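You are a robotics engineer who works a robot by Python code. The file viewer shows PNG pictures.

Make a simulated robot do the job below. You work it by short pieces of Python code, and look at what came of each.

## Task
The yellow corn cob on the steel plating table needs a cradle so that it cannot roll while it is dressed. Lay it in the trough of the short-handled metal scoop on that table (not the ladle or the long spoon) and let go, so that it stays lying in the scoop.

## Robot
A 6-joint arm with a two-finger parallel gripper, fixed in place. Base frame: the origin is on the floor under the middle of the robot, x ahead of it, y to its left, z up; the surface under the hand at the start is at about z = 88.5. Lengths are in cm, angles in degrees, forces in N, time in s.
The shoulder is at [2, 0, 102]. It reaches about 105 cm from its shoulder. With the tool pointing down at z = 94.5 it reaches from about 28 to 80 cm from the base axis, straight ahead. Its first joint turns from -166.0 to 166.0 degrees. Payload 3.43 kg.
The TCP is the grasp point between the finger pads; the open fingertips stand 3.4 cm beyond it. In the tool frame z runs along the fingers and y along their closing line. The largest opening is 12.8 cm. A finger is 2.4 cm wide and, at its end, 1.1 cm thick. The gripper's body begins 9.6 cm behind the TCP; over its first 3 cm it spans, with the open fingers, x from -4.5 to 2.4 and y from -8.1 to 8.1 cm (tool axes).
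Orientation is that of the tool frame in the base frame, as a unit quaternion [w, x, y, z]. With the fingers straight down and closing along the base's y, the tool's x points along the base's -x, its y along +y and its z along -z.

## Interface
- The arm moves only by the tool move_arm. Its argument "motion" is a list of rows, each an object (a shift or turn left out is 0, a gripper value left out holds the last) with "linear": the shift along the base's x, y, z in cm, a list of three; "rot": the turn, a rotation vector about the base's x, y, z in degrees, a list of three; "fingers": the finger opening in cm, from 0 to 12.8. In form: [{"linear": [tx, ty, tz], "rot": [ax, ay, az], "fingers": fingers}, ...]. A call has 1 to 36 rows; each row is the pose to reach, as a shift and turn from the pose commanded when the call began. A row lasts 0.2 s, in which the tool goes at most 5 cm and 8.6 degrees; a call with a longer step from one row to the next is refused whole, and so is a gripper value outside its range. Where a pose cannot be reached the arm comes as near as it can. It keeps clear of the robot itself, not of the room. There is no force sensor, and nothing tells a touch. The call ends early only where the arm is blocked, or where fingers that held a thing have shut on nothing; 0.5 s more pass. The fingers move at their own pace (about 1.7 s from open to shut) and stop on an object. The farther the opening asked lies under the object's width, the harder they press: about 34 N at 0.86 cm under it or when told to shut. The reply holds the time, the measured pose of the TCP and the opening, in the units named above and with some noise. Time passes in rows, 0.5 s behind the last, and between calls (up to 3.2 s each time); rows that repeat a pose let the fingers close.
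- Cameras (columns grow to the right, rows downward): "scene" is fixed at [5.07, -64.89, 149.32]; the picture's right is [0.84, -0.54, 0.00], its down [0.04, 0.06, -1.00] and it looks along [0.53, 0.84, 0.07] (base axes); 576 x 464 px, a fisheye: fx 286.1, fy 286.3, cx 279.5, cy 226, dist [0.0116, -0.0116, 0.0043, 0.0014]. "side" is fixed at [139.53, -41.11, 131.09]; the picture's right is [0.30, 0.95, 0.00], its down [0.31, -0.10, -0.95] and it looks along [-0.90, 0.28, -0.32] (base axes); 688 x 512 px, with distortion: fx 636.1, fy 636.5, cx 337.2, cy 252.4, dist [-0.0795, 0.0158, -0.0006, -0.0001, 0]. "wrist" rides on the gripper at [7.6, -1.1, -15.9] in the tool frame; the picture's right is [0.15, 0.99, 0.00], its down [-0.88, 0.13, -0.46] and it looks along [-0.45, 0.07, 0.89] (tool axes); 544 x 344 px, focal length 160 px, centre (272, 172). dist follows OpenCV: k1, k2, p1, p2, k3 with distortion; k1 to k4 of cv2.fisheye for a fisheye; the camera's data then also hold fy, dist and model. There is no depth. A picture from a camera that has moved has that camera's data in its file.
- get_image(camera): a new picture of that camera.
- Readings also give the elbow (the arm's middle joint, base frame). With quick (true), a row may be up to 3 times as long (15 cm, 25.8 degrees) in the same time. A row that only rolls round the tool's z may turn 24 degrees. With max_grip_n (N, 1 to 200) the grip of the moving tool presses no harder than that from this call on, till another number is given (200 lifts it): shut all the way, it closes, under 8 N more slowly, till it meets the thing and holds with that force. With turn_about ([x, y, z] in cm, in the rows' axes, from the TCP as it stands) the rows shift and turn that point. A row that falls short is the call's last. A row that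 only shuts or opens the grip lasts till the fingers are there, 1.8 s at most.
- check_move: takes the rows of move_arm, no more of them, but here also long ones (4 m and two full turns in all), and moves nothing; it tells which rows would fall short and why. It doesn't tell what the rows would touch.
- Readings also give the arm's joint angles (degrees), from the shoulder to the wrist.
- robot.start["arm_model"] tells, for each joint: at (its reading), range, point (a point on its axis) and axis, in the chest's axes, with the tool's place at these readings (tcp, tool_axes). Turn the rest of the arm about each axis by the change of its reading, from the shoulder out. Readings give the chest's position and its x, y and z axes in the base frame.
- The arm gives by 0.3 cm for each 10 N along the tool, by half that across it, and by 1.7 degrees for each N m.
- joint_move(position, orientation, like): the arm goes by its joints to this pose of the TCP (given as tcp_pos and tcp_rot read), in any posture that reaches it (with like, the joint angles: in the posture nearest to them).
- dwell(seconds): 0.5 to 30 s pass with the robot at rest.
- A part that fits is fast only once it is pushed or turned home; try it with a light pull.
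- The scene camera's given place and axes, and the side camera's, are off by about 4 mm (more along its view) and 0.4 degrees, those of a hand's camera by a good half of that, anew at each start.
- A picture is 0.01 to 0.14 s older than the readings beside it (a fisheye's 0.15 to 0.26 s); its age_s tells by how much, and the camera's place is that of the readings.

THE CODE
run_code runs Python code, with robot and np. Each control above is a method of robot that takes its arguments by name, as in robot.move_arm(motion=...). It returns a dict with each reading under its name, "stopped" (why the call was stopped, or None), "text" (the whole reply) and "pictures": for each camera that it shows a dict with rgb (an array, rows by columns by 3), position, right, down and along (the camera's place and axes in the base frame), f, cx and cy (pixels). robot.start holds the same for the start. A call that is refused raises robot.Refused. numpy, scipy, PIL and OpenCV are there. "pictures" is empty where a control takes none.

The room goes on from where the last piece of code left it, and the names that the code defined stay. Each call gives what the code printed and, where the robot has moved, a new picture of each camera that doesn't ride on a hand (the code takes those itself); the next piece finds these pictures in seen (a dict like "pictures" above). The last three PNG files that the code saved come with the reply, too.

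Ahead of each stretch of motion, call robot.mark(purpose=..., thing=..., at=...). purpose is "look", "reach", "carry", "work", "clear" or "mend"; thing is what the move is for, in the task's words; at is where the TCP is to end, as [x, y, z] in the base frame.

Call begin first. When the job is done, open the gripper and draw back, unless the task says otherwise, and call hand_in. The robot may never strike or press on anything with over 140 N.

Request:
begin()

```text
The code runs in /workdir/runs/start0.
time_s: 0.0
tcp_pos: [35.61, -12.81, 118.12]
tcp_rot: [0.0, 0.0, 1.0, 0.0]
finger_gap: 12.8
joint angles: [20.9, -11.9, 0.0, 105.3, 0.0, 86.7, -20.9]
elbow: [-2.19, 1.61, 141.66]
chest position: [0.05, -0.0, 101.87]
chest axes: [[1.0, 0.0, -0.0001], [0.0, 1.0, 0.0], [0.0001, 0.0, 1.0]]
at 0 s; pictures: scene, side
```

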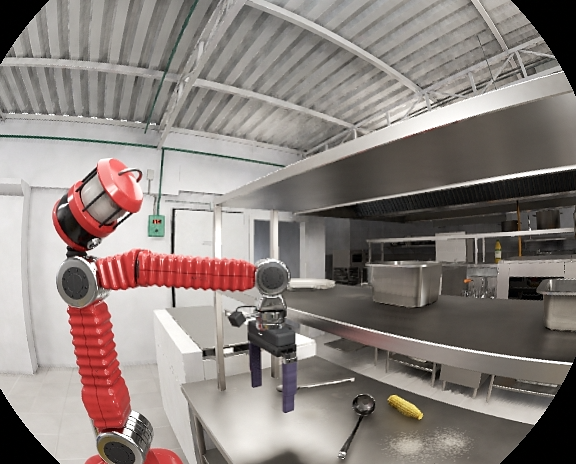

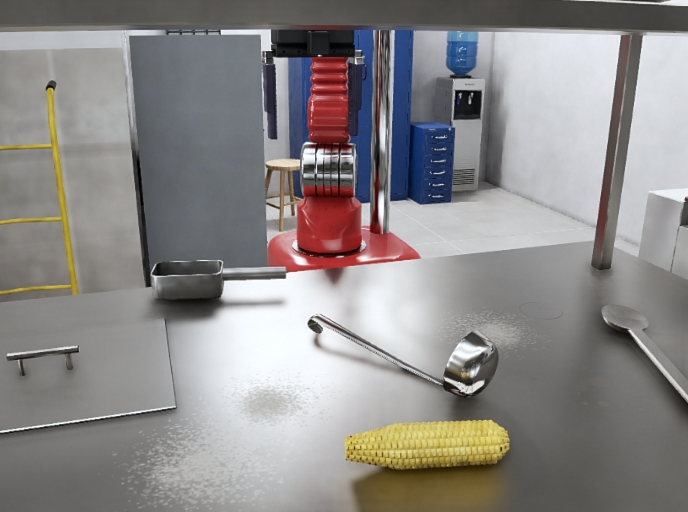

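```python
import numpy as np, cv2
from PIL import Image
print({k:v for k,v in robot.start.items() if k not in('pictures',)})
P={}
for c in ['scene','side','wrist']:
    r=robot.get_image(camera=c)
    p=r['pictures'][c]; P[c]=p
    print(c,{k:v for k,v in p.items() if k!='rgb'})
    im=Image.fromarray(p['rgb']); im.resize((im.width*2,im.height*2),Image.LANCZOS).save(c+'0.png')
```

```text
{'stopped': None, 'text': 'time_s: 0.0\ntcp_pos: [35.61, -12.81, 118.12]\ntcp_rot: [0.0, 0.0, 1.0, 0.0]\nfinger_gap: 12.8\njoint angles: [20.9, -11.9, 0.0, 105.3, 0.0, 86.7, -20.9]\nelbow: [-2.19, 1.61, 141.66]\nchest position: [0.05, -0.0, 101.87]\nchest axes: [[1.0, 0.0, -0.0001], [0.0, 1.0, 0.0], [0.0001, 0.0, 1.0]]', 'time_s': 0.0, 'tcp_pos': [35.61, -12.81, 118.12], 'tcp_rot': [0.0, 0.0, 1.0, 0.0], 'finger_gap': 12.8, 'joint angles': [20.9, -11.9, 0.0, 105.3, 0.0, 86.7, -20.9], 'elbow': [-2.19, 1.61, 141.66], 'chest position': [0.05, -0.0, 101.87], 'chest axes': [[1.0, 0.0, -0.0001], [0.0, 1.0, 0.0], [0.0001, 0.0, 1.0]], 'arm_model': {'at': [20.86, -11.95, 0.0, 105.29, 0.0, 86.66, -20.86], 'range': [[-164.0, 164.0], [-84.0, 118.0], [0.0, 0.0], [2.0, 147.0], [-164.0, 164.0], [-115.0, 115.0], [-172.0, 172.0]], 'point': [[1.99, 0.0, -17.35], [1.98, 0.0, 0.15], [-0.33, 0.88, 11.84], [-2.07, 1.54, 39.95], [10.14, -3.11, 43.2], [35.61, -12.82, 41.62], [35.61, -12.82, 34.62]], 'axis': [[0.0001, 0.0, -1.0], [0.3561, 0.9345, 0.0001], [0.0, 0.0, 0.0], [0.3561, 0.9345, 0.0001], [0.9329, -0.3555, -0.0581], [0.3561, 0.9345, 0.0], [0.0001, 0.0, -1.0]], 'slides': [False, False, False, False, False, False, False], 'tcp': [35.62, -12.82, 16.52], 'tool_axes': [[-1.0, 0.0, -0.0001], [0.0, 1.0, 0.0], [0.0001, 0.0, -1.0]]}}
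scene {'position': array([  5.07, -64.89, 149.32]), 'right': array([ 0.8446, -0.5354,  0.    ]), 'down': array([ 0.04  ,  0.0631, -0.9972]), 'along': array([0.5339, 0.8423, 0.0747]), 'f': 286.1, 'cx': 279.5, 'cy': 226.0, 'fy': 286.3, 'dist': array([ 0.0116, -0.0116,  0.0043,  0.0014]), 'model': 'fisheye', 'age_s': 0.205}
side {'position': array([139.53, -41.11, 131.09]), 'right': array([0.2983, 0.9545, 0.    ]), 'down': array([ 0.3092, -0.0966, -0.9461]), 'along': array([-0.903 ,  0.2822, -0.3239]), 'f': 636.1, 'cx': 337.2, 'cy': 252.4, 'fy': 636.5, 'dist': array([-0.0795,  0.0158, -0.0006, -0.0001,  0.    ]), 'model': 'radial', 'age_s': 0.017}
wrist {'position': array([ 27.99, -14.  , 134.1 ]), 'right': array([-1.48e-01,  9.89e-01, -4.00e-04]), 'down': array([0.8806, 0.132 , 0.4551]), 'along': array([ 0.4502,  0.067 , -0.8904]), 'f': 160.3, 'cx': 272.0, 'cy': 172.0, 'age_s': 0.036}
at 0 s; pictures: scene0.png, side0.png, wrist0.png
```

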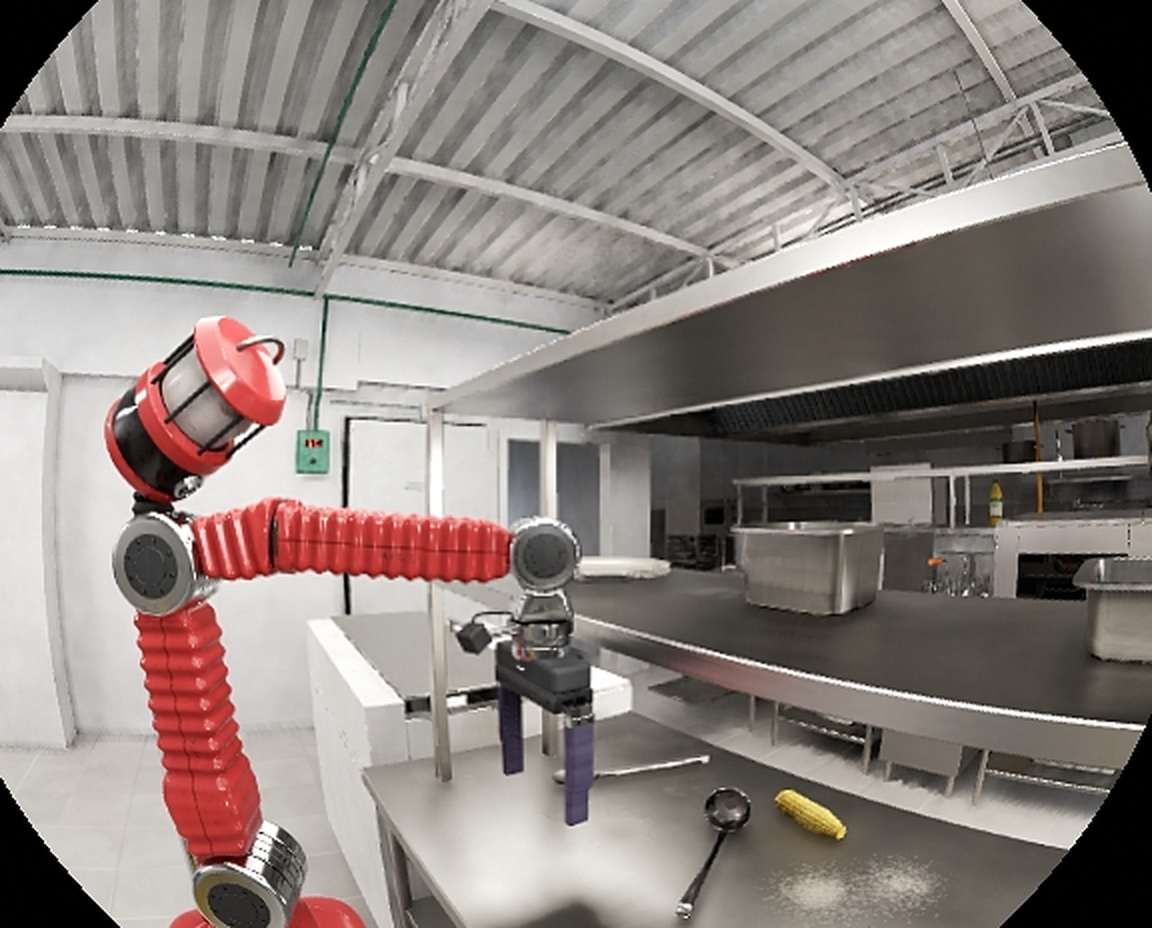

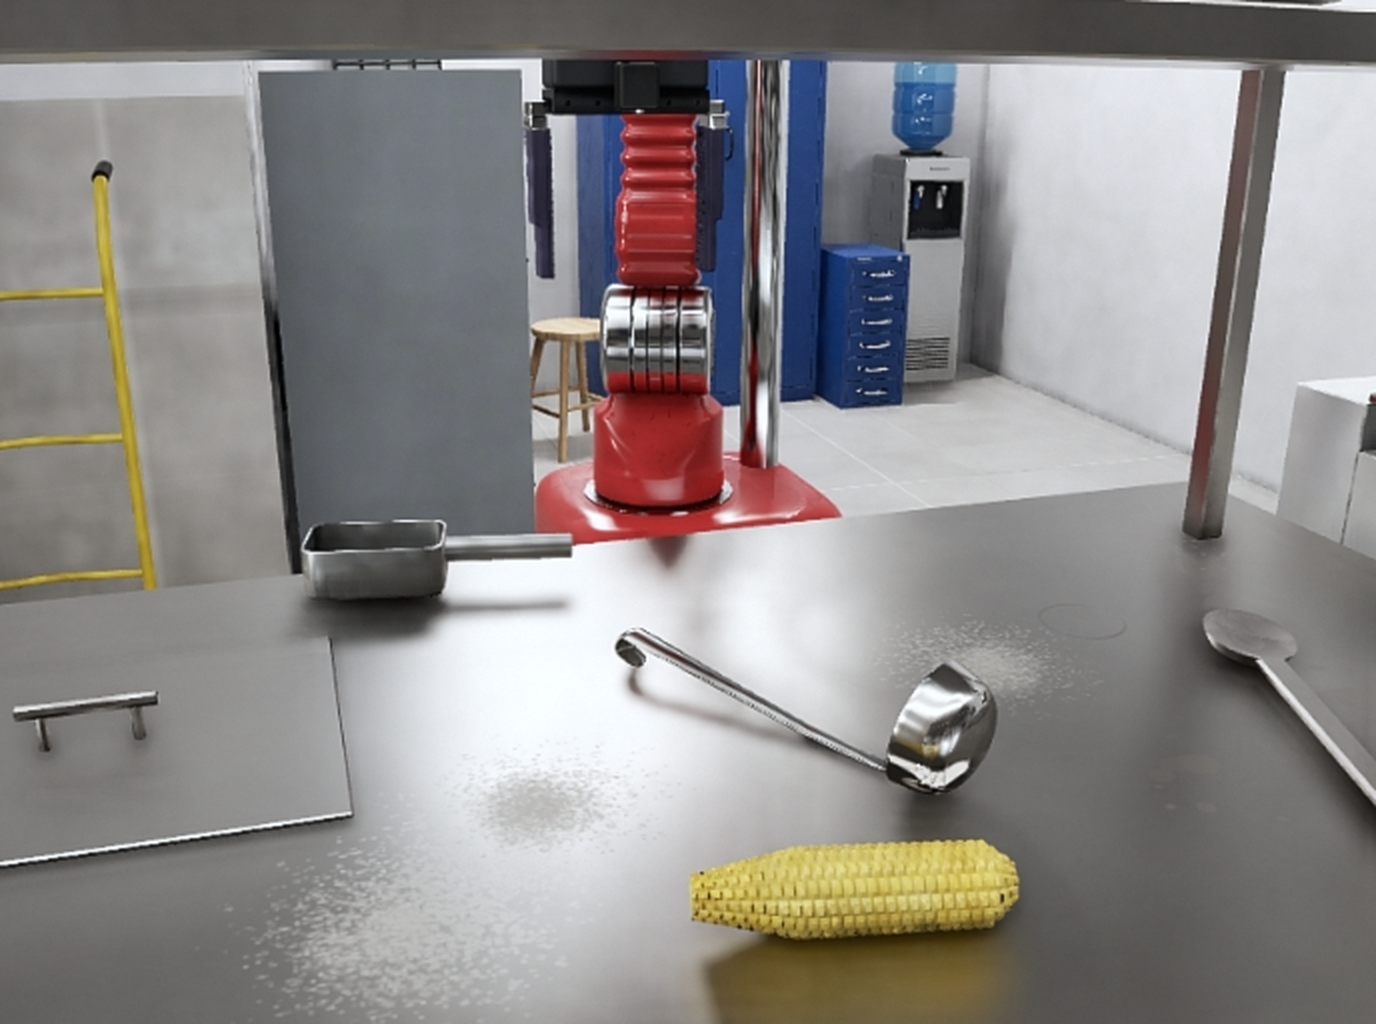

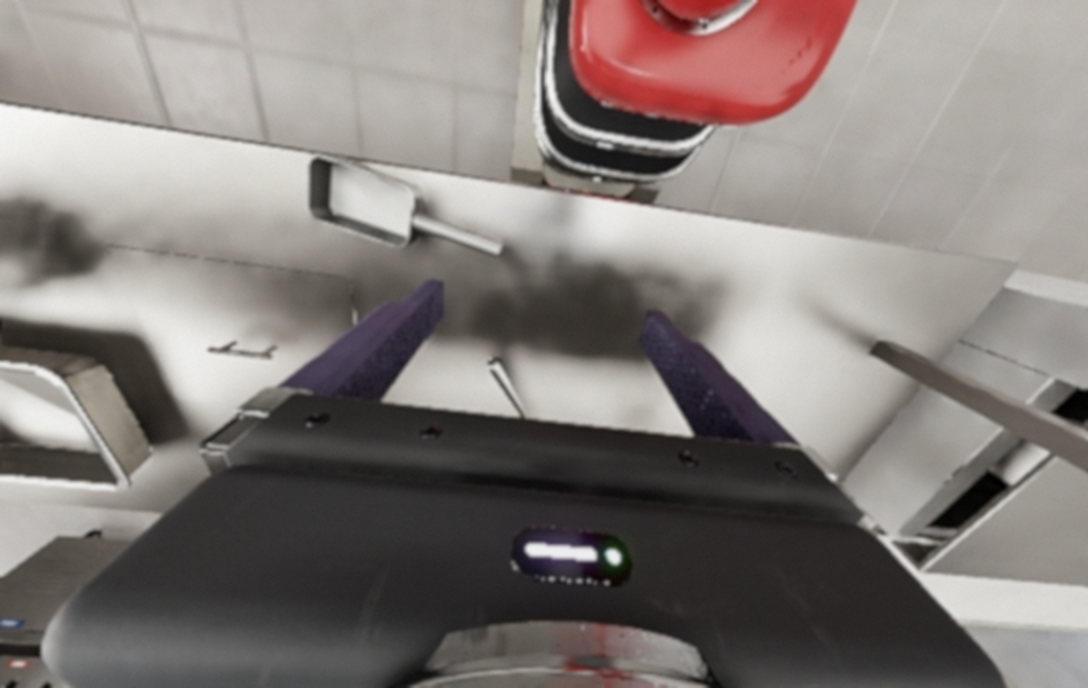

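```python
def ray(p,u,v):
    K=np.array([[p['f'],0,p['cx']],[0,p.get('fy',p['f']),p['cy']],[0,0,1.]])
    pt=np.array([[[u,v]]],float)
    if p.get('model')=='fisheye': n=cv2.fisheye.undistortPoints(pt,K,np.array(p['dist']))[0,0]
    elif 'dist' in p: n=cv2.undistortPoints(pt,K,np.array(p['dist']))[0,0]
    else: n=np.array([(u-p['cx'])/p['f'],(v-p['cy'])/p['f']])
    d=p['along']+n[0]*p['right']+n[1]*p['down']
    return np.array(p['position']),d/np.linalg.norm(d)
def onz(p,u,v,z):
    o,d=ray(p,u,v); return o+d*(z-o[2])/d[2]
def onx(p,u,v,x):
    o,d=ray(p,u,v); return o+d*(x-o[0])/d[0]
def proj(p,X):
    X=np.atleast_2d(X)-p['position']
    c=np.stack([X@p['right'],X@p['down'],X@p['along']],1)
    K=np.array([[p['f'],0,p['cx']],[0,p.get('fy',p['f']),p['cy']],[0,0,1.]])
    if p.get('model')=='fisheye': return cv2.fisheye.projectPoints(c[None],np.zeros(3),np.zeros(3),K,np.array(p['dist']))[0][0]
    return cv2.projectPoints(c,np.zeros(3),np.zeros(3),K,np.array(p.get('dist',np.zeros(5)),float))[0][:,0]
def tri(*rs):
    A=np.zeros((3,3));b=np.zeros(3)
    for o,d in rs:
        M=np.eye(3)-np.outer(d,d);A+=M;b+=M@o
    X=np.linalg.solve(A,b)
    return X.round(2),[round(float(np.linalg.norm(np.cross(X-o,d))),2) for o,d in rs]
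def crop(p,box,s,name):
    im=Image.fromarray(p['rgb']).crop(box); im.resize((im.width*s,im.height*s),Image.BICUBIC).save(name)
S,C,W=P['side'],P['scene'],P['wrist']
print('corn tip',tri(ray(S,345,449),ray(C,421.5,417)))
print('corn butt',tri(ray(S,509,441),ray(C,389,398)))
print('ladle hook',tri(ray(S,316,316),ray(C,342,455),ray(W,247,181)))
print('post base',tri(ray(S,601,268),ray(C,221.5,390),ray(W,438,175)))
print('scoop handle end',tri(ray(S,285.5,272.5),ray(W,250.5,124.5)))
print('scoop handle root',tri(ray(S,223,273.5),ray(W,207,110.5)))
for uv in [(0,302),(300,269),(590,241)]: print('table edge',onz(S,*uv,88.5))
for uv in [(0,51),(250,90),(508,131)]: print('table edge W',onz(W,*uv,88.5))
crop(S,(140,240,300,320),8,'a.png');crop(W,(140,60,270,140),8,'b.png');crop(C,(200,180,576,464),4,'c.png')
```

```text
corn tip (array([ 87.38, -24.2 ,  90.78]), [0.27, 0.27])
corn butt (array([91.19, -6.97, 90.75]), [0.01, 0.01])
ladle hook (array([ 54.65, -18.26,  90.45]), [0.47, 0.63, 0.32])
post base (array([44.25, 43.12, 87.87]), [0.22, 0.35, 0.17])
scoop handle end (array([ 36.68, -18.44,  91.42]), [0.08, 0.08])
scoop handle root (array([ 34.84, -29.27,  91.79]), [0.02, 0.02])
table edge [ 28.65049919 -67.02604262  88.5       ]
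table edge [ 28.05538586 -13.7613018   88.5       ]
table edge [30.07995155 51.62817053 88.5       ]
table edge W [ 29.34410876 -77.25750483  88.5       ]
table edge W [ 28.80399463 -19.53203601  88.5       ]
table edge W [28.31034863 53.41313049 88.5       ]
at 0 s; pictures: a.png, b.png, c.png
```

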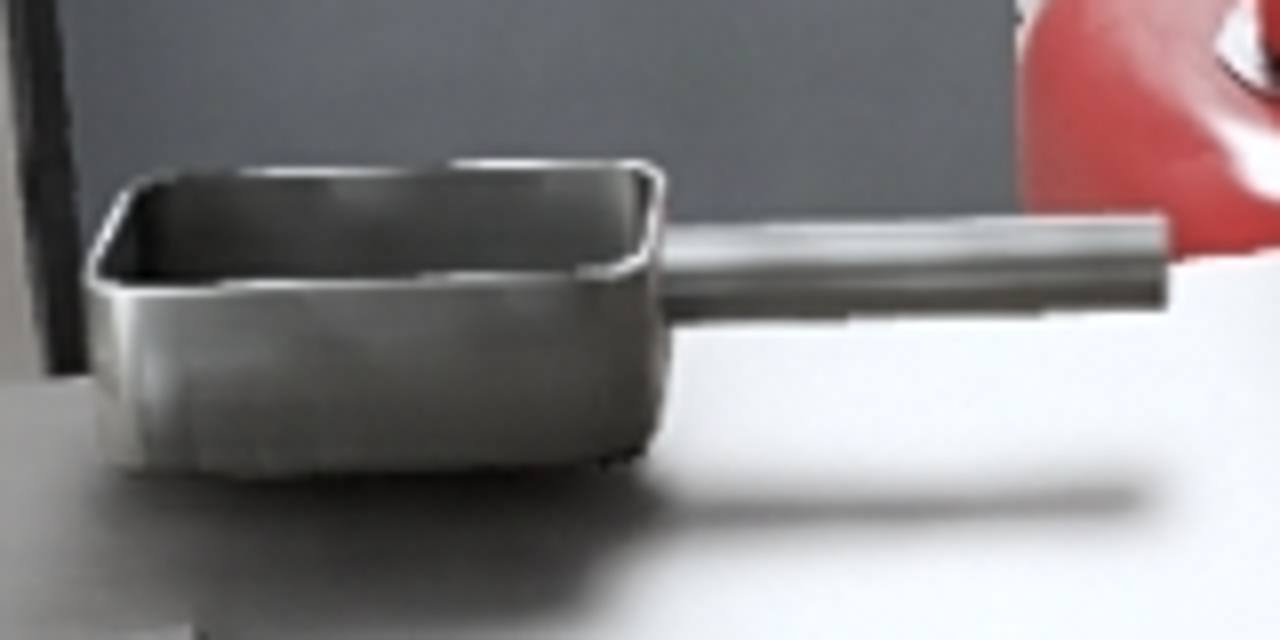

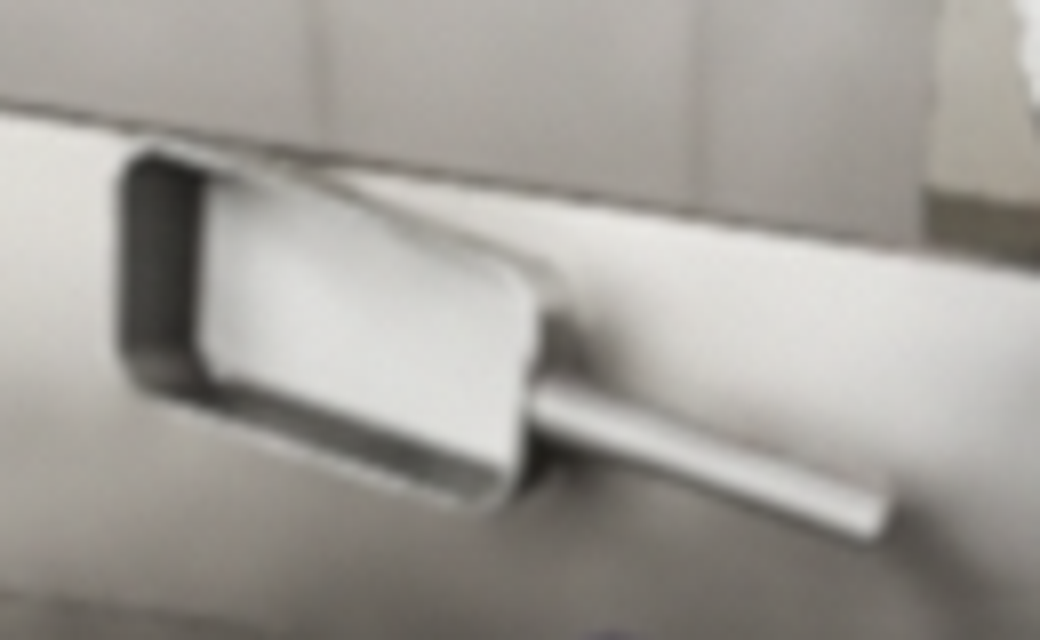

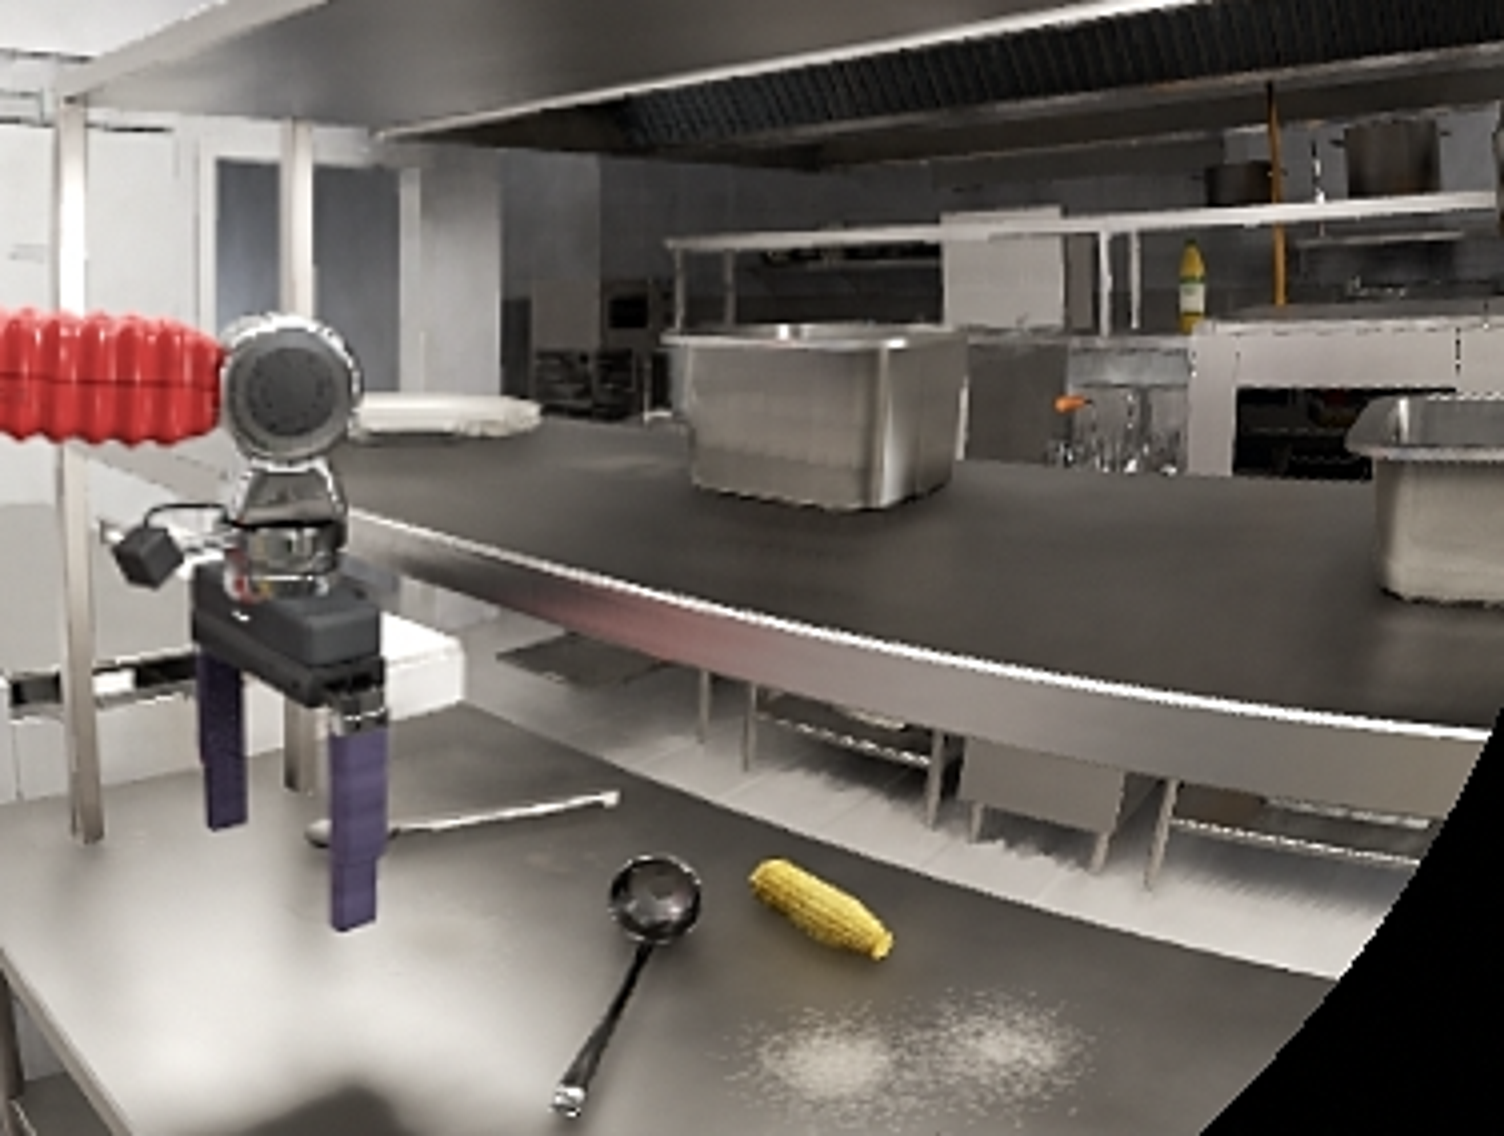

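```python
def c4(u,v): return (200+u/4-.5+.125,180+v/4-.5+.125)
print('shelf lower edge, scene')
for uv in [(400,570),(600,642),(800,700),(1000,750),(1200,785),(1440,815)]:
    o,d=ray(C,*c4(*uv)); print(round(d[2]/d[0],4), onz(C,*c4(*uv),132).round(1))
print('shelf top edge, scene')
for uv in [(400,525),(600,588),(800,635),(1000,675),(1200,707),(1440,735)]:
    o,d=ray(C,*c4(*uv)); print(round(d[2]/d[0],4), onx(C,*c4(*uv),42.7).round(1))
print('side lower edge')
for uv in [(20,30),(200,29),(340,29),(500,30),(680,33)]:
    print(onx(S,*uv,43).round(2),onx(S,*uv,85).round(2))
print('wrist band')
for uv in [(460,273),(540,279),(470,287),(540,304)]:
    o,d=ray(W,*uv); print(round(d[2]/d[0],4), onx(W,*uv,42.7).round(1))
print('post2',onz(C,*c4(300,792),88.3))
print('ladle bowl',tri(ray(S,470,363),ray(C,*c4(655,898))))
def sa(u,v): return (140+u/8-.5,240+v/8-.5)
def wb(u,v): return (140+u/8-.5,60+v/8-.5)
for n,a,b in [('front-robot',(140,180),(135,152)),('front-far',(98,283),(130,382)),('back-far',(640,262),(505,503)),('back-robot',(655,168),(528,282))]:
    print(n,tri(ray(S,*sa(*a)),ray(W,*wb(*b))))
print('scoop foot',onz(S,*sa(380,475),88.3))
crop(S,(330,400,530,490),6,'a.png');crop(C,(40,220,320,420),5,'b.png');crop(W,(380,150,544,344),5,'c.png')
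```

```text
shelf lower edge, scene
-0.4485 [ 43.7 -12.6 132. ]
-0.4568 [ 43.  -29.2 132. ]
-0.456 [ 43.1 -40.5 132. ]
-0.4558 [ 43.1 -49.5 132. ]
-0.4498 [ 43.6 -57.1 132. ]
-0.4432 [ 44.1 -65.7 132. ]
shelf top edge, scene
-0.3789 [ 42.7 -13.9 135.1]
-0.3877 [ 42.7 -29.4 134.7]
-0.3842 [ 42.7 -40.4 134.9]
-0.3817 [ 42.7 -49.2 135. ]
-0.3793 [ 42.7 -56.8 135. ]
-0.3767 [ 42.7 -65.1 135.1]
side lower edge
[ 43.   -55.41 132.42] [ 85.   -49.19 131.84]
[ 43.   -31.44 132.2 ] [ 85.   -35.65 131.72]
[ 43.   -10.5  132.16] [ 85.   -23.82 131.69]
[ 43.    17.14 132.27] [ 85.    -8.2  131.75]
[ 43.    55.49 132.52] [ 85.    13.46 131.9 ]
wrist band
-0.7266 [ 42.7   9.2 123.4]
-0.7429 [ 42.7  19.7 123.2]
-0.6277 [ 42.7   8.6 124.9]
-0.5564 [ 42.7  15.  125.9]
post2 [70.1792389  42.04715405 88.3       ]
ladle bowl (array([78.25, -4.89, 92.86]), [0.12, 0.12])
front-robot (array([ 29.49, -39.95,  93.09]), [0.24, 0.24])
front-far (array([ 35.68, -41.1 ,  93.07]), [0.19, 0.19])
back-far (array([ 37.59, -30.07,  93.08]), [0.08, 0.08])
back-robot (array([ 31.23, -29.04,  92.95]), [0.05, 0.05])
scoop foot [ 36.06938301 -35.82044071  88.3       ]
at 0 s; pictures: a.png, b.png, c.png
```

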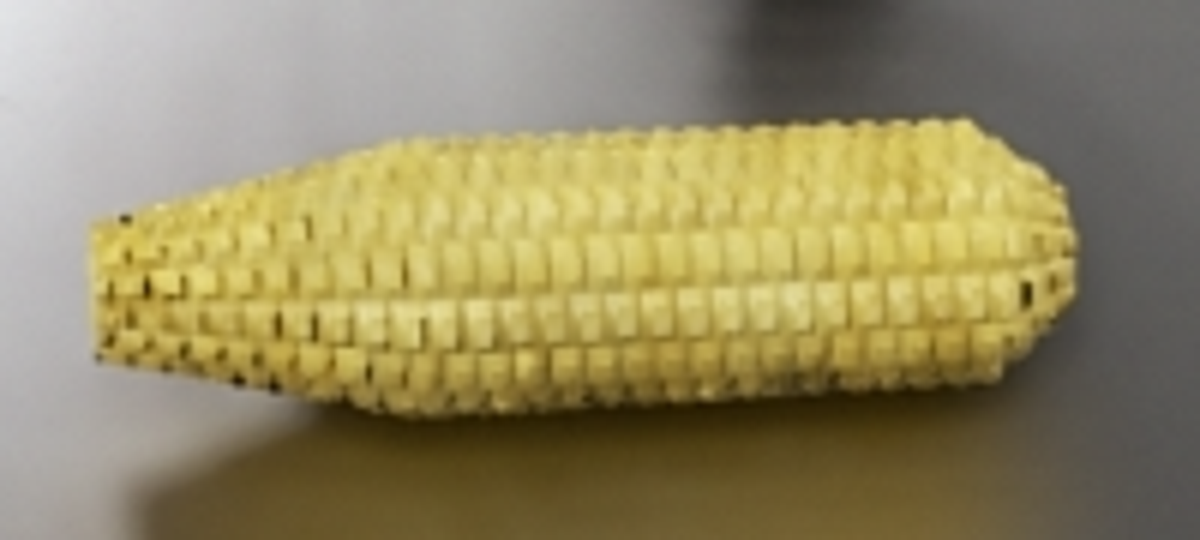

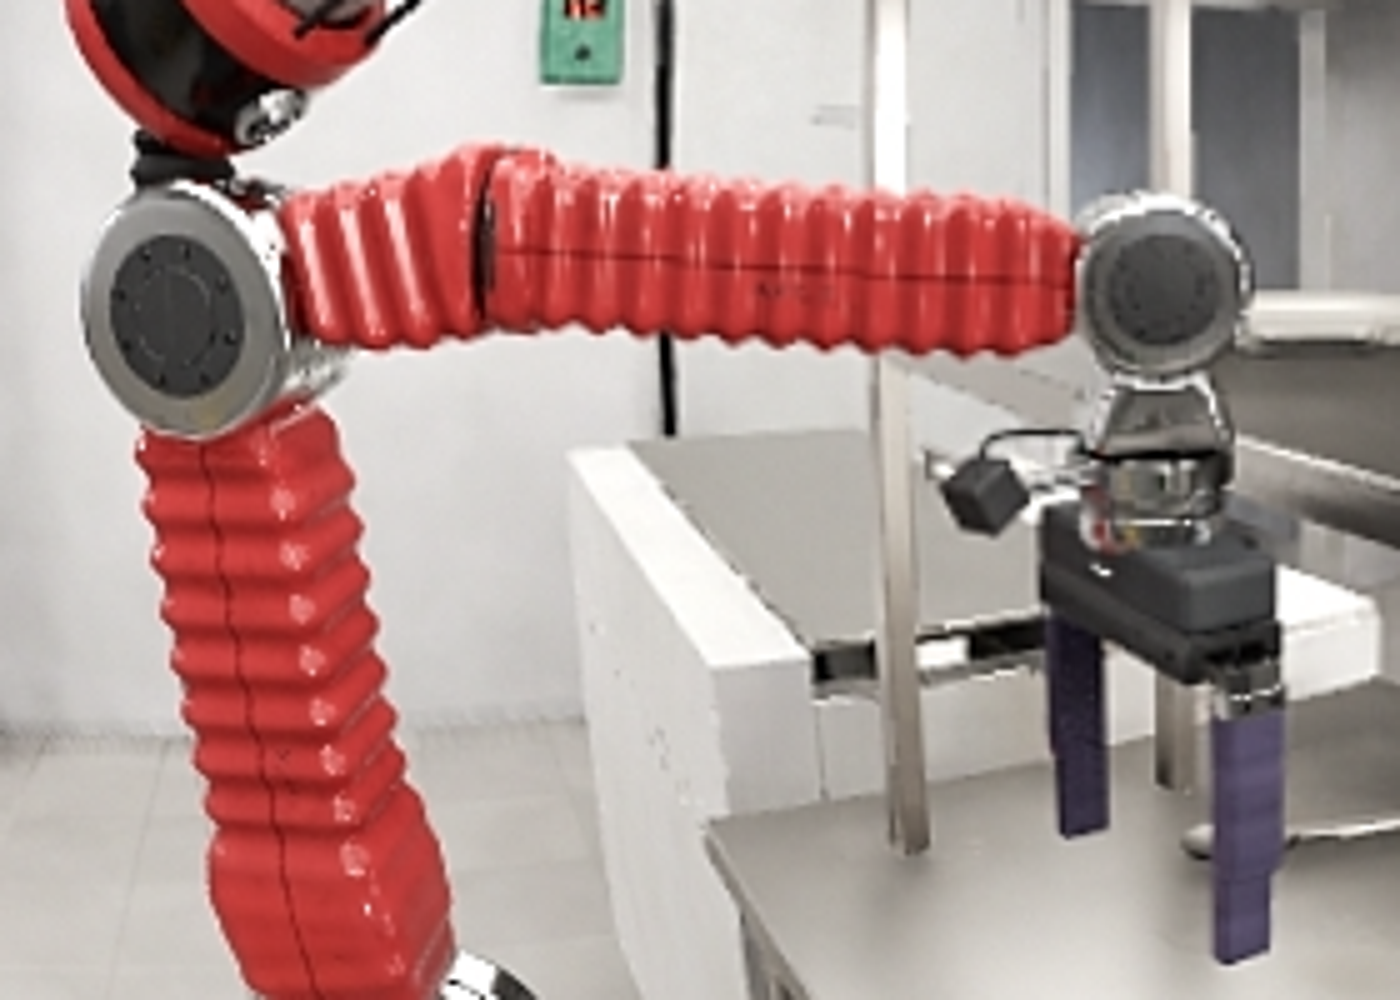

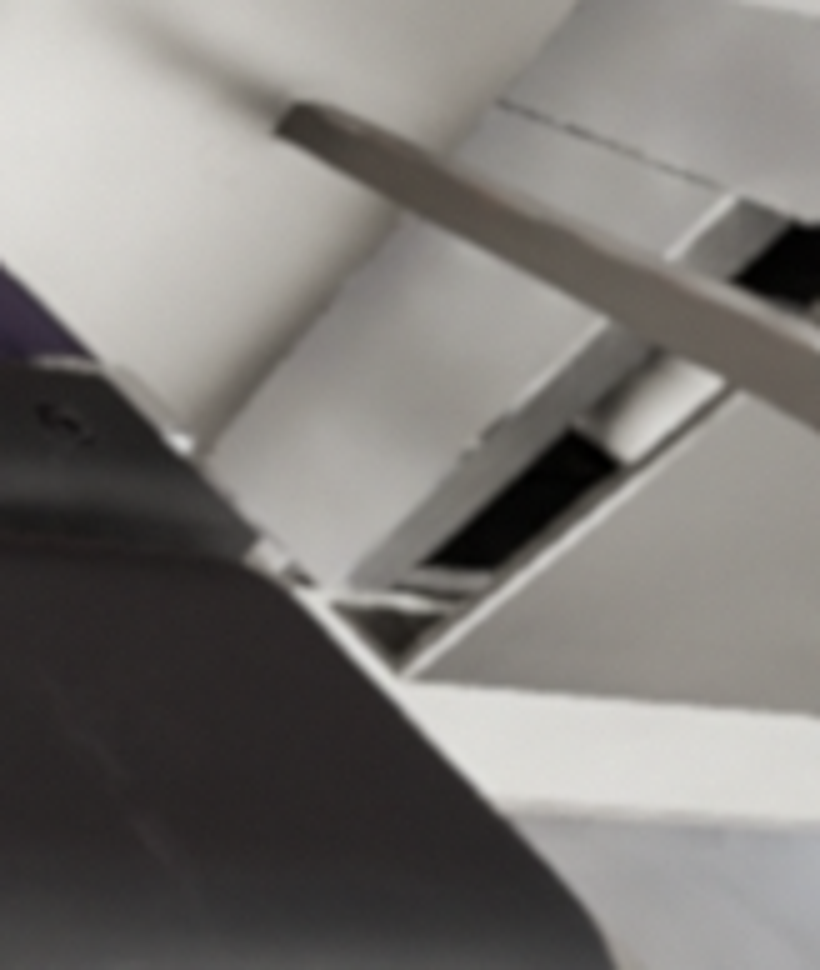

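```python
from scipy.spatial.transform import Rotation as Rot
from scipy.optimize import minimize, least_squares
def s6(u,v): return (330+u/6-.5,400+v/6-.5)
tip=np.array([87.38,-24.2,90.78]);butt=np.array([91.19,-6.97,90.75]);ax=(butt-tip)/np.linalg.norm(butt-tip)
for uv in [(88,222),(98,362),(400,140),(410,420),(700,128),(700,402),(965,118),(998,382),(1065,188),(1075,295)]:
    o,d=ray(S,*s6(*uv)); n=np.cross(ax,d);n/=np.linalg.norm(n)
    t=np.linalg.lstsq(np.stack([ax,-d],1),o-butt,rcond=None)[0][0]
    print(uv,'s',round(t,2),'r',round((o-butt)@n,2))
print('lid corners',onz(S,165,319,88.8),onz(S,176,407,88.8),onz(S,0,431,88.8))
print('lid handle',tri(ray(S,78,348),ray(W,138,174)),tri(ray(S,8,356),ray(W,105,174)))
print('pan',onz(W,75,226,88.4),onz(W,52,184,88.4),[onz(W,62,242,z).round() for z in(98,103)],[onz(W,30,186,z).round() for z in(98,103)])
am=robot.start['arm_model']; ch=np.array(robot.start['chest position'])
PT=np.array(am['point'])+ch; AX=np.array(am['axis']); AT=np.array(am['at'])
SH=PT[1]; L1=np.linalg.norm(PT[3]-PT[1]); L2=np.linalg.norm(PT[5]-PT[3]); LT=25.2
print(SH,L1,L2)
def b5(u,v): return (40+u/5-.5,220+v/5-.5)
def linedist(uv,A,B):
    o,d=ray(C,*b5(*uv)); a=(B-A)/np.linalg.norm(B-A); n=np.cross(a,d);n/=np.linalg.norm(n)
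    return round(np.linalg.lstsq(np.stack([a,-d],1),o-A,rcond=None)[0][0],1),round((o-A)@n,2)
for uv in [(170,180),(350,180),(490,145),(550,150),(620,167),(800,182),(1000,198),(1160,192),(500,335),(800,345),(1160,380)]:
    print(uv,linedist(uv,PT[3],PT[5]))
```

```text
(88, 222) s -17.44 r 1.4
(98, 362) s -17.39 r -0.94
(400, 140) s -11.93 r 2.51
(410, 420) s -12.09 r -2.18
(700, 128) s -6.59 r 2.44
(700, 402) s -7.02 r -2.17
(965, 118) s -1.8 r 2.36
(998, 382) s -1.71 r -2.16
(1065, 188) s -0.1 r 1.05
(1075, 295) s -0.14 r -0.79
lid corners [ 44.51979833 -39.92426853  88.8       ] [ 70.8221022  -40.03200102  88.8       ] [ 70.40296026 -59.96899009  88.8       ]
lid handle (array([ 56.55, -51.52,  91.08]), [0.5, 0.5]) (array([ 57.53, -60.4 ,  91.77]), [0.25, 0.25])
pan [ 85.61013882 -82.49175885  88.4       ] [ 66.39847017 -82.37777624  88.4       ] [array([ 82., -75.,  98.]), array([ 74., -67., 103.])] [array([ 60., -74.,  98.]), array([ 55., -66., 103.])]
[  2.03   0.   102.02] 40.03516079647987 40.35815778749075
(170, 180) (np.float64(-3.3), np.float64(5.05))
(350, 180) (np.float64(5.9), np.float64(5.01))
(490, 145) (np.float64(12.5), np.float64(6.4))
(550, 150) (np.float64(15.2), np.float64(6.14))
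(620, 167) (np.float64(18.2), np.float64(5.38))
(800, 182) (np.float64(25.8), np.float64(4.57))
(1000, 198) (np.float64(34.1), np.float64(3.63))
(1160, 192) (np.float64(40.9), np.float64(3.59))
(500, 335) (np.float64(12.6), np.float64(-1.54))
(800, 345) (np.float64(25.5), np.float64(-2.16))
(1160, 380) (np.float64(40.4), np.float64(-4.35))
at 0 s; pictures: none, as the robot has not moved
```

```python
from scipy.interpolate import BSpline
RD=np.diag([-1.,1,-1])
def ori(h,t,r):
    h,t,r=map(np.atleast_1d,(h,t,r))
    return Rot.from_euler('ZY',np.c_[h,-t],degrees=True).as_matrix()@RD@Rot.from_euler('z',r[:,None],degrees=True).as_matrix()
def arm(p,R):
    w=p-LT*R[:,:,2]; v=w-SH; az=np.arctan2(v[:,1],v[:,0]); r=np.hypot(v[:,0],v[:,1]); d=np.linalg.norm(v,axis=1)
    a=np.arctan2(v[:,2],r)+np.arccos(np.clip((L1**2+d**2-L2**2)/(2*L1*d),-1,1))
    er=np.c_[np.cos(az),np.sin(az),0*az]; el=np.c_[-np.sin(az),np.cos(az),0*az]
    e=SH+L1*(np.cos(a)[:,None]*er+np.sin(a)[:,None]*[0,0,1.])
    f=(w-e);f/=np.linalg.norm(f,axis=1)[:,None]; up=np.cross(f,el)
    fa=f*np.cos(.1)-up*np.sin(.1)
    j6=np.degrees(np.arccos(np.clip((fa*R[:,:,2]).sum(1),-1,1)))
    return w,e,f,up,el,d,j6
def shelf(X):
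    dx=42.7-X[...,0]; dz=np.maximum(132-X[...,2],X[...,2]-135.3)
    return np.where((dx>0)|(dz>0),np.hypot(np.maximum(dx,0),np.maximum(dz,0)),np.maximum(dx,dz))
def seg(X,A,B):
    A=np.array(A,float);B=np.array(B,float);t=np.clip((X-A)@(B-A)/((B-A)@(B-A)+1e-9),0,1)
    return np.linalg.norm(X-A-t[...,None]*(B-A),axis=-1)
def things(X):
    return np.min([seg(X,[54.6,-18.3,90],[75,-8,89.5])-1.5,seg(X,[78.3,-4.9,92.9],[78.3,-4.9,92.9])-4.7,seg(X,[57,-51,91.5],[57,-61,91.5])-1,
      seg(X,[36.7,-18.4,91.5],[34.8,-29,91.7])-1.1,seg(X,[33,-39,90],[34.2,-32,90])-5],axis=0)
def handpts(p,R,g):
    out=[];g=np.broadcast_to(g,len(p))
    for sx in(-1.2,1.2):
        for sy in(-1,1):
            for z,th in((3.4,0),(3.4,1.1),(-2,1.8)):
                out.append(p+R[:,:,0]*sx+R[:,:,1]*(sy*(g/2+th))[:,None]+R[:,:,2]*z)
    for x in(-4.5,2.6):
        for y in(-8.3,0,8.3):
            for z in(-9.6,-14): out.append(p+R@np.array([x,y,z]))
    for y in(-3,1):
        for z in(-15.5,-20): out.append(p+R@np.array([10.5,y,z]))
    return np.stack(out,1)
def clear(p,R,g,held=None):
    w,e,f,up,el,d,j6=arm(p,R); cs=[]
    for s,o,r,hw in[(0,0,5.3,4.5),(6,1.3,4,3),(12.5,2.5,4,3),(15,2.3,4,3),(19,1.8,3.8,3),(25,1.3,3.6,3),(32,.6,3.5,2),(40.3,0,4,4)]:
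        c=e+f*s+up*o; cs.append(np.minimum(shelf(c+el*hw),shelf(c-el*hw))-r)
    H=handpts(p,R,g); cs.append(shelf(H).min(1)); cs.append(shelf(p-18*R[:,:,2])-4)
    tab=H[...,2].min(1)-88.5; th=things(H).min(1)
    if held is None: co=(seg(H,tip,butt)-2.3).min(1)
    else:
        Cn=np.stack([p+R@h for h in held],1); tab=np.minimum(tab,Cn[...,2].min(1)-2.3-88.5); th=np.minimum(th,things(Cn).min(1)-2.3); co=0*d+9
    return dict(shelf=np.min(cs,0),table=tab,things=th,corn=co,d=d,j6=j6)
def plan(a,b,init,gfun,held=None,n=60,lim=dict(shelf=3.5,table=3.5,things=3,corn=2)):
    k=len(init)+2; kn=np.r_[[0]*3,np.linspace(0,1,k-2),[1]*3]; u=np.linspace(0,1,n); B=BSpline(kn,np.eye(k),3)
    Bm=B(u); wt=np.array([1,1,1,.35,.35,.25])
    ends=clear(np.array([a[:3],b[:3]]),ori(*np.array([a[3:],b[3:]]).T),gfun(np.array([0,1.])),held)
    def cost(x):
        X=Bm@np.vstack([a,x.reshape(-1,6),b]); c=clear(X[:,:3],ori(*X[:,3:].T),gfun(u),held)
        J=((np.diff(X,axis=0)*wt)**2).sum()*n/100+((np.diff(X,2,axis=0)*wt)**2).sum()*n**3/1e4
        for kx,m in lim.items():
            mm=np.minimum(m,np.minimum(ends[kx][0]+u*15,ends[kx][1]+(1-u)*15))
            J+=30*(np.maximum(mm-c[kx],0)**2).sum()
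        return J+100*(np.maximum(c['d']-79.4,0)**2).sum()+(np.maximum(22-c['j6'],0)**2).sum()
    r=minimize(cost,np.array(init,float).ravel(),method='L-BFGS-B',options=dict(maxiter=250,maxfun=9000))
    cp=np.vstack([a,r.x.reshape(-1,6),b]); return (lambda u:B(u)@cp),r.fun
def show(X,g,held=None):
    c=clear(X[:,:3],ori(*X[:,3:].T),g,held); print(list(c))
    for i in range(len(X)): print(X[i].round(1),[round(float(v[i]),1) for v in c.values()])
np.set_printoptions(suppress=True,linewidth=160)
G=butt-ax*9.8
Rg=ori(-12.5,22,90)[0]; pg=G-Rg[:,2]*2.85
print(G,pg); show(np.array([[*pg,-12.5,22,90]]),4.6)
a=np.array([35.61,-12.81,118.12,-12.5,0,-12.5]); b=np.array([86.6,-16.0,98.3,-12.5,24,90])
gf=lambda u:12.8-(12.8-7.5)*np.clip(u*2.5,0,1)
import time;t0=time.time()
path1,J=plan(a,b,[[36,-15,108,-12,5,0],[42,-22,96,-12,20,20],[58,-32,96,-12,40,50],[75,-36,97,-12,45,80],[84,-28,99,-12,35,90]],gf)
print(J,time.time()-t0);u=np.linspace(0,1,25);show(path1(u),gf(u))
```

```text
[ 89.07408221 -16.53883558  90.76666077] [ 88.03176048 -16.30775841  93.40913476]
['shelf', 'table', 'things', 'corn', 'd', 'j6']
[ 88.  -16.3  93.4 -12.5  22.   90. ] [9.7, 0.5, 4.3, 0.1, 79.5, 64.4]
87.60737661324042 10.766153812408447
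['shelf', 'table', 'things', 'corn', 'd', 'j6']
[ 35.6 -12.8 118.1 -12.5   0.  -12.5] [2.6, 26.2, 22.1, 53.8, 54.7, 86.4]
[ 37.1 -14.1 116.2  -8.8   7.5  -8.5] [3.2, 24.0, 20.1, 51.3, 52.3, 76.3]
[ 39.  -15.4 114.4  -5.3  14.3  -4.3] [4.1, 22.1, 18.4, 48.7, 50.1, 66.9]
[ 41.1 -16.6 112.6  -1.9  20.4   0. ] [4.3, 20.5, 17.0, 45.9, 48.5, 58.5]
[ 43.4 -17.9 111.    1.5  26.1   4.5] [4.4, 18.7, 16.1, 42.9, 47.4, 51.4]
[ 45.9 -19.2 109.4   4.9  31.2   8.9] [3.7, 16.8, 15.8, 39.7, 46.9, 46.0]
[ 48.6 -20.5 107.8   8.4  36.1  13.4] [3.5, 15.0, 14.5, 36.4, 47.0, 42.6]
[ 51.5 -21.8 106.2  12.   40.7  17.9] [4.3, 13.2, 12.4, 33.0, 47.9, 41.6]
[ 54.4 -23.1 104.6  15.6  44.9  22.4] [6.0, 11.5, 11.1, 29.6, 49.4, 42.7]
[ 57.4 -24.4 103.1  19.1  48.6  26.8] [7.0, 9.9, 10.4, 26.3, 51.5, 45.2]
[ 60.4 -25.6 101.8  22.3  51.6  31.2] [6.4, 8.4, 10.4, 23.0, 54.2, 48.2]
[ 63.4 -26.7 100.6  25.2  53.9  35.6] [5.7, 7.0, 10.8, 19.9, 57.3, 51.1]
[ 66.4 -27.7  99.6  27.6  55.3  40. ] [5.0, 5.9, 11.7, 17.0, 60.5, 53.4]
[ 69.4 -28.4  98.9  29.4  55.6  44.3] [4.2, 5.0, 13.1, 14.4, 63.6, 55.0]
[ 72.2 -29.   98.4  30.5  55.   48.6] [3.7, 4.3, 13.1, 12.1, 66.5, 55.9]
[ 74.9 -29.2  98.1  30.7  53.5  52.9] [3.5, 3.8, 13.9, 9.9, 69.0, 56.0]
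[ 77.4 -29.2  97.9  30.   51.2  57.1] [3.5, 3.6, 14.9, 7.9, 71.1, 55.3]
[ 79.6 -28.8  97.9  28.3  48.2  61.3] [3.7, 3.5, 15.0, 6.3, 72.8, 54.2]
[ 81.4 -27.9  97.9  25.3  44.5  65.5] [3.8, 3.5, 15.2, 5.1, 74.0, 52.7]
[ 82.9 -26.7  98.   21.1  40.3  69.7] [3.7, 3.7, 15.3, 4.0, 74.9, 51.4]
[ 84.1 -25.   98.2  15.8  36.   73.8] [3.5, 4.0, 15.2, 2.8, 75.6, 51.3]
[ 85.  -23.1  98.3   9.5  31.8  77.9] [3.5, 4.3, 14.1, 2.1, 76.4, 52.8]
[ 85.7 -20.9  98.4   2.6  28.2  82. ] [3.8, 4.5, 11.6, 2.2, 77.2, 55.6]
[ 86.2 -18.5  98.4  -4.8  25.4  86. ] [4.3, 4.7, 8.7, 2.7, 77.8, 59.0]
[ 86.6 -16.   98.3 -12.5  24.   90. ] [4.7, 4.7, 5.7, 3.1, 78.2, 61.3]
at 0 s; pictures: none, as the robot has not moved
```

```python
def plan(a,b,init,gfun,held=None,n=50,lim=dict(shelf=3.5,table=3.5,things=3,corn=2.5)):
    k=len(init)+2; kn=np.r_[[0]*3,np.linspace(0,1,k-2),[1]*3]; u=np.linspace(0,1,n); B=BSpline(kn,np.eye(k),3)
    Bm=B(u); sc=np.array([1,1,1,3,3,3.])
    ends=clear(np.array([a[:3],b[:3]]),ori(*np.array([a[3:],b[3:]]).T),gfun(np.array([0,1.])),held)
    def cost(x):
        X=Bm@np.vstack([a,x.reshape(-1,6)*sc,b]); R=ori(*X[:,3:].T); c=clear(X[:,:3],R,gfun(u),held)
        F=np.c_[X[:,:3],R.reshape(-1,9)*14]
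        J=(np.diff(F,axis=0)**2).sum()*n/100+(np.diff(F,2,axis=0)**2).sum()*n**3/1e4
        for kx,m in lim.items():
            mm=np.minimum(m,np.minimum(ends[kx][0]+u*15,ends[kx][1]+(1-u)*15))
            J+=10*(np.maximum(mm-c[kx],0)**2).sum()
        return J+100*(np.maximum(c['d']-79.5,0)**2).sum()+(np.maximum(28-c['j6'],0)**2).sum()
    r=minimize(cost,(np.array(init,float)/sc).ravel(),method='L-BFGS-B',options=dict(maxiter=400,maxfun=14000))
    cp=np.vstack([a,r.x.reshape(-1,6)*sc,b]); return (lambda u:B(u)@cp),r.fun
path1,J=plan(a,b,[[36,-15,108,-12,5,0],[42,-22,96,-12,20,30],[58,-32,96,0,40,70],[75,-36,97,5,45,90],[84,-28,99,-5,35,95]],gf)
print(J)
cur=dict(p=np.array([35.61,-12.81,118.12]),R=RD.copy())
def rows(ps,Rs,gs=None):
    out=[]
    for i,(p,R) in enumerate(zip(ps,Rs)):
        r=dict(linear=(p-cur['p']).round(3).tolist(),rot=Rot.from_matrix(R@cur['R'].T).as_rotvec(degrees=True).round(3).tolist())
        if gs is not None: r['fingers']=round(float(gs[i]),2)
        out.append(r)
    return out
def ease(n,a=.15,b=.25):
    t=(np.arange(n)+.5)/n; v=np.minimum(1,np.minimum(t/a if a else 1,(1-t)/b if b else 1)); return np.cumsum(v)/v.sum()
def steps(ps,Rs):
    ps=np.vstack([cur['p'],ps]);Rs=np.concatenate([cur['R'][None],Rs])
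    return np.linalg.norm(np.diff(ps,axis=0),axis=1).max(),np.degrees(Rot.from_matrix(Rs[1:]@Rs[:-1].transpose(0,2,1)).magnitude()).max()
u=np.clip(ease(28),0,1);X1=path1(u);R1=ori(*X1[:,3:].T);g1=gf(u);show(X1,g1);print(steps(X1[:,:3],R1))
print(robot.check_move(motion=rows(X1[:,:3],R1,g1)+rows([pg],[Rg]))['text'])
```

```text
79.0335200804989
['shelf', 'table', 'things', 'corn', 'd', 'j6']
[ 35.7 -12.9 117.8 -10.1   0.6  -9.7] [2.6, 25.9, 21.8, 53.6, 54.4, 85.5]
[ 35.9 -13.2 117.   -3.3   2.3  -1.9] [2.8, 25.0, 21.0, 53.1, 53.5, 82.7]
[ 36.3 -13.7 115.6   6.3   5.2   9.7] [3.3, 23.5, 19.4, 52.2, 52.1, 78.4]
[ 37.  -14.4 113.8  16.9   9.5  23.2] [4.1, 21.3, 17.2, 50.8, 50.5, 73.2]
[ 38.2 -15.2 111.7  25.9  14.7  35.9] [4.3, 18.7, 14.6, 48.9, 49.1, 68.5]
[ 39.7 -16.  109.8  32.   19.9  45.8] [4.1, 16.2, 12.2, 46.8, 48.3, 65.2]
[ 41.5 -16.9 107.9  36.1  25.1  53.9] [3.6, 14.0, 10.5, 44.4, 48.1, 63.1]
[ 43.6 -17.8 106.2  39.6  30.1  61.2] [3.5, 12.0, 9.6, 41.8, 48.6, 62.2]
[ 46.  -18.7 104.6  42.9  34.8  68.3] [4.1, 10.2, 10.0, 38.8, 49.8, 62.7]
[ 48.8 -19.6 103.2  46.1  39.1  75.3] [5.5, 8.7, 8.5, 35.6, 51.7, 64.2]
[ 51.7 -20.5 101.9  49.1  43.   82.1] [6.2, 7.5, 6.4, 32.2, 54.1, 66.4]
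[ 54.7 -21.4 100.8  51.6  46.4  88.6] [5.4, 6.4, 4.4, 28.7, 57.0, 68.9]
[ 57.9 -22.1  99.8  53.6  49.2  94.8] [4.9, 5.4, 3.9, 25.2, 59.9, 71.3]
[ 61.1 -22.7  99.1  54.9  51.4 100.6] [4.1, 4.6, 4.7, 21.7, 62.8, 73.3]
[ 64.3 -23.1  98.6  55.4  52.8 106. ] [3.6, 4.1, 5.7, 18.4, 65.6, 74.5]
[ 67.4 -23.4  98.2  55.2  53.2 110.7] [3.5, 3.7, 6.8, 15.1, 68.0, 74.8]
[ 70.4 -23.4  98.   54.   52.5 114.8] [3.4, 3.6, 7.8, 12.1, 70.0, 73.9]
[ 73.4 -23.2  97.9  52.   50.6 118.1] [3.6, 3.5, 8.7, 9.4, 71.7, 72.0]
[ 76.1 -22.7  97.8  49.   47.3 120.6] [3.8, 3.5, 9.3, 7.1, 73.1, 69.1]
[ 78.6 -21.9  97.8  44.8  42.6 121.9] [3.7, 3.5, 9.7, 5.3, 74.2, 65.8]
[ 80.9 -20.9  97.8  38.6  37.2 121.2] [3.6, 3.7, 9.0, 3.9, 75.2, 62.5]
[ 82.8 -19.7  97.8  30.2  32.3 118. ] [3.5, 3.9, 8.0, 3.4, 76.0, 60.0]
[ 84.1 -18.7  97.9  20.6  28.6 112.8] [3.5, 4.1, 7.3, 3.3, 76.6, 58.8]
[ 85.2 -17.7  98.   10.6  26.2 106.5] [3.7, 4.3, 6.8, 3.5, 77.1, 58.7]
[ 85.8 -17.   98.1   1.4  24.9 100.2] [4.0, 4.4, 6.5, 3.3, 77.6, 59.3]
[ 86.3 -16.4  98.2  -6.   24.3  94.8] [4.3, 4.6, 6.1, 3.2, 77.9, 60.2]
[ 86.5 -16.1  98.3 -10.8  24.   91.3] [4.6, 4.7, 5.8, 3.1, 78.2, 61.0]
[ 86.6 -16.   98.3 -12.5  24.   90. ] [4.7, 4.7, 5.7, 3.1, 78.2, 61.3]
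(np.float64(3.3704356613453785), np.float64(7.842810315523278))
every row is in reach
at 0 s; pictures: scene, side
```

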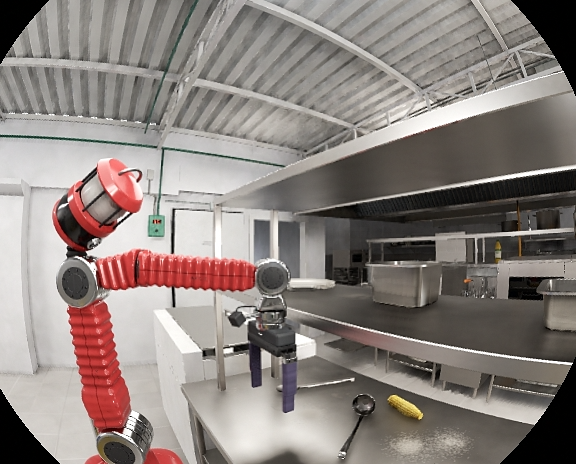

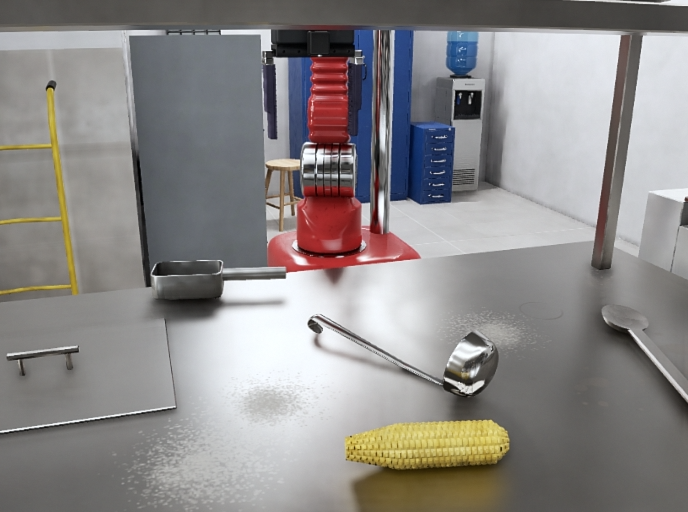

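```python
def overlay(p,pts,box,s,name,lines=()):
    im=np.array(Image.fromarray(p['rgb']).crop(box).resize(((box[2]-box[0])*s,(box[3]-box[1])*s),Image.BICUBIC))
    f=lambda X:((proj(p,np.array(X,float))+.5-box[:2])*s).round().astype(np.int32)
    if len(pts):
        for q in f(pts): cv2.circle(im,tuple(map(int,q)),2,(0,255,0),-1)
    for l in lines: cv2.polylines(im,[f(l)],False,(255,0,0),1)
    Image.fromarray(im).save(name)
H=handpts(cur['p'][None],cur['R'][None],12.8)[0]
sl=[[42.7,y,132] for y in np.linspace(-66,44,30)]
overlay(S,H,(240,0,400,160),6,'a.png',[sl]);overlay(C,H,(200,260,440,430),5,'b.png',[sl]);overlay(W,H[:12],(120,100,420,240),4,'c.png')
```

```text
at 0 s; pictures: a.png, b.png, c.png
```

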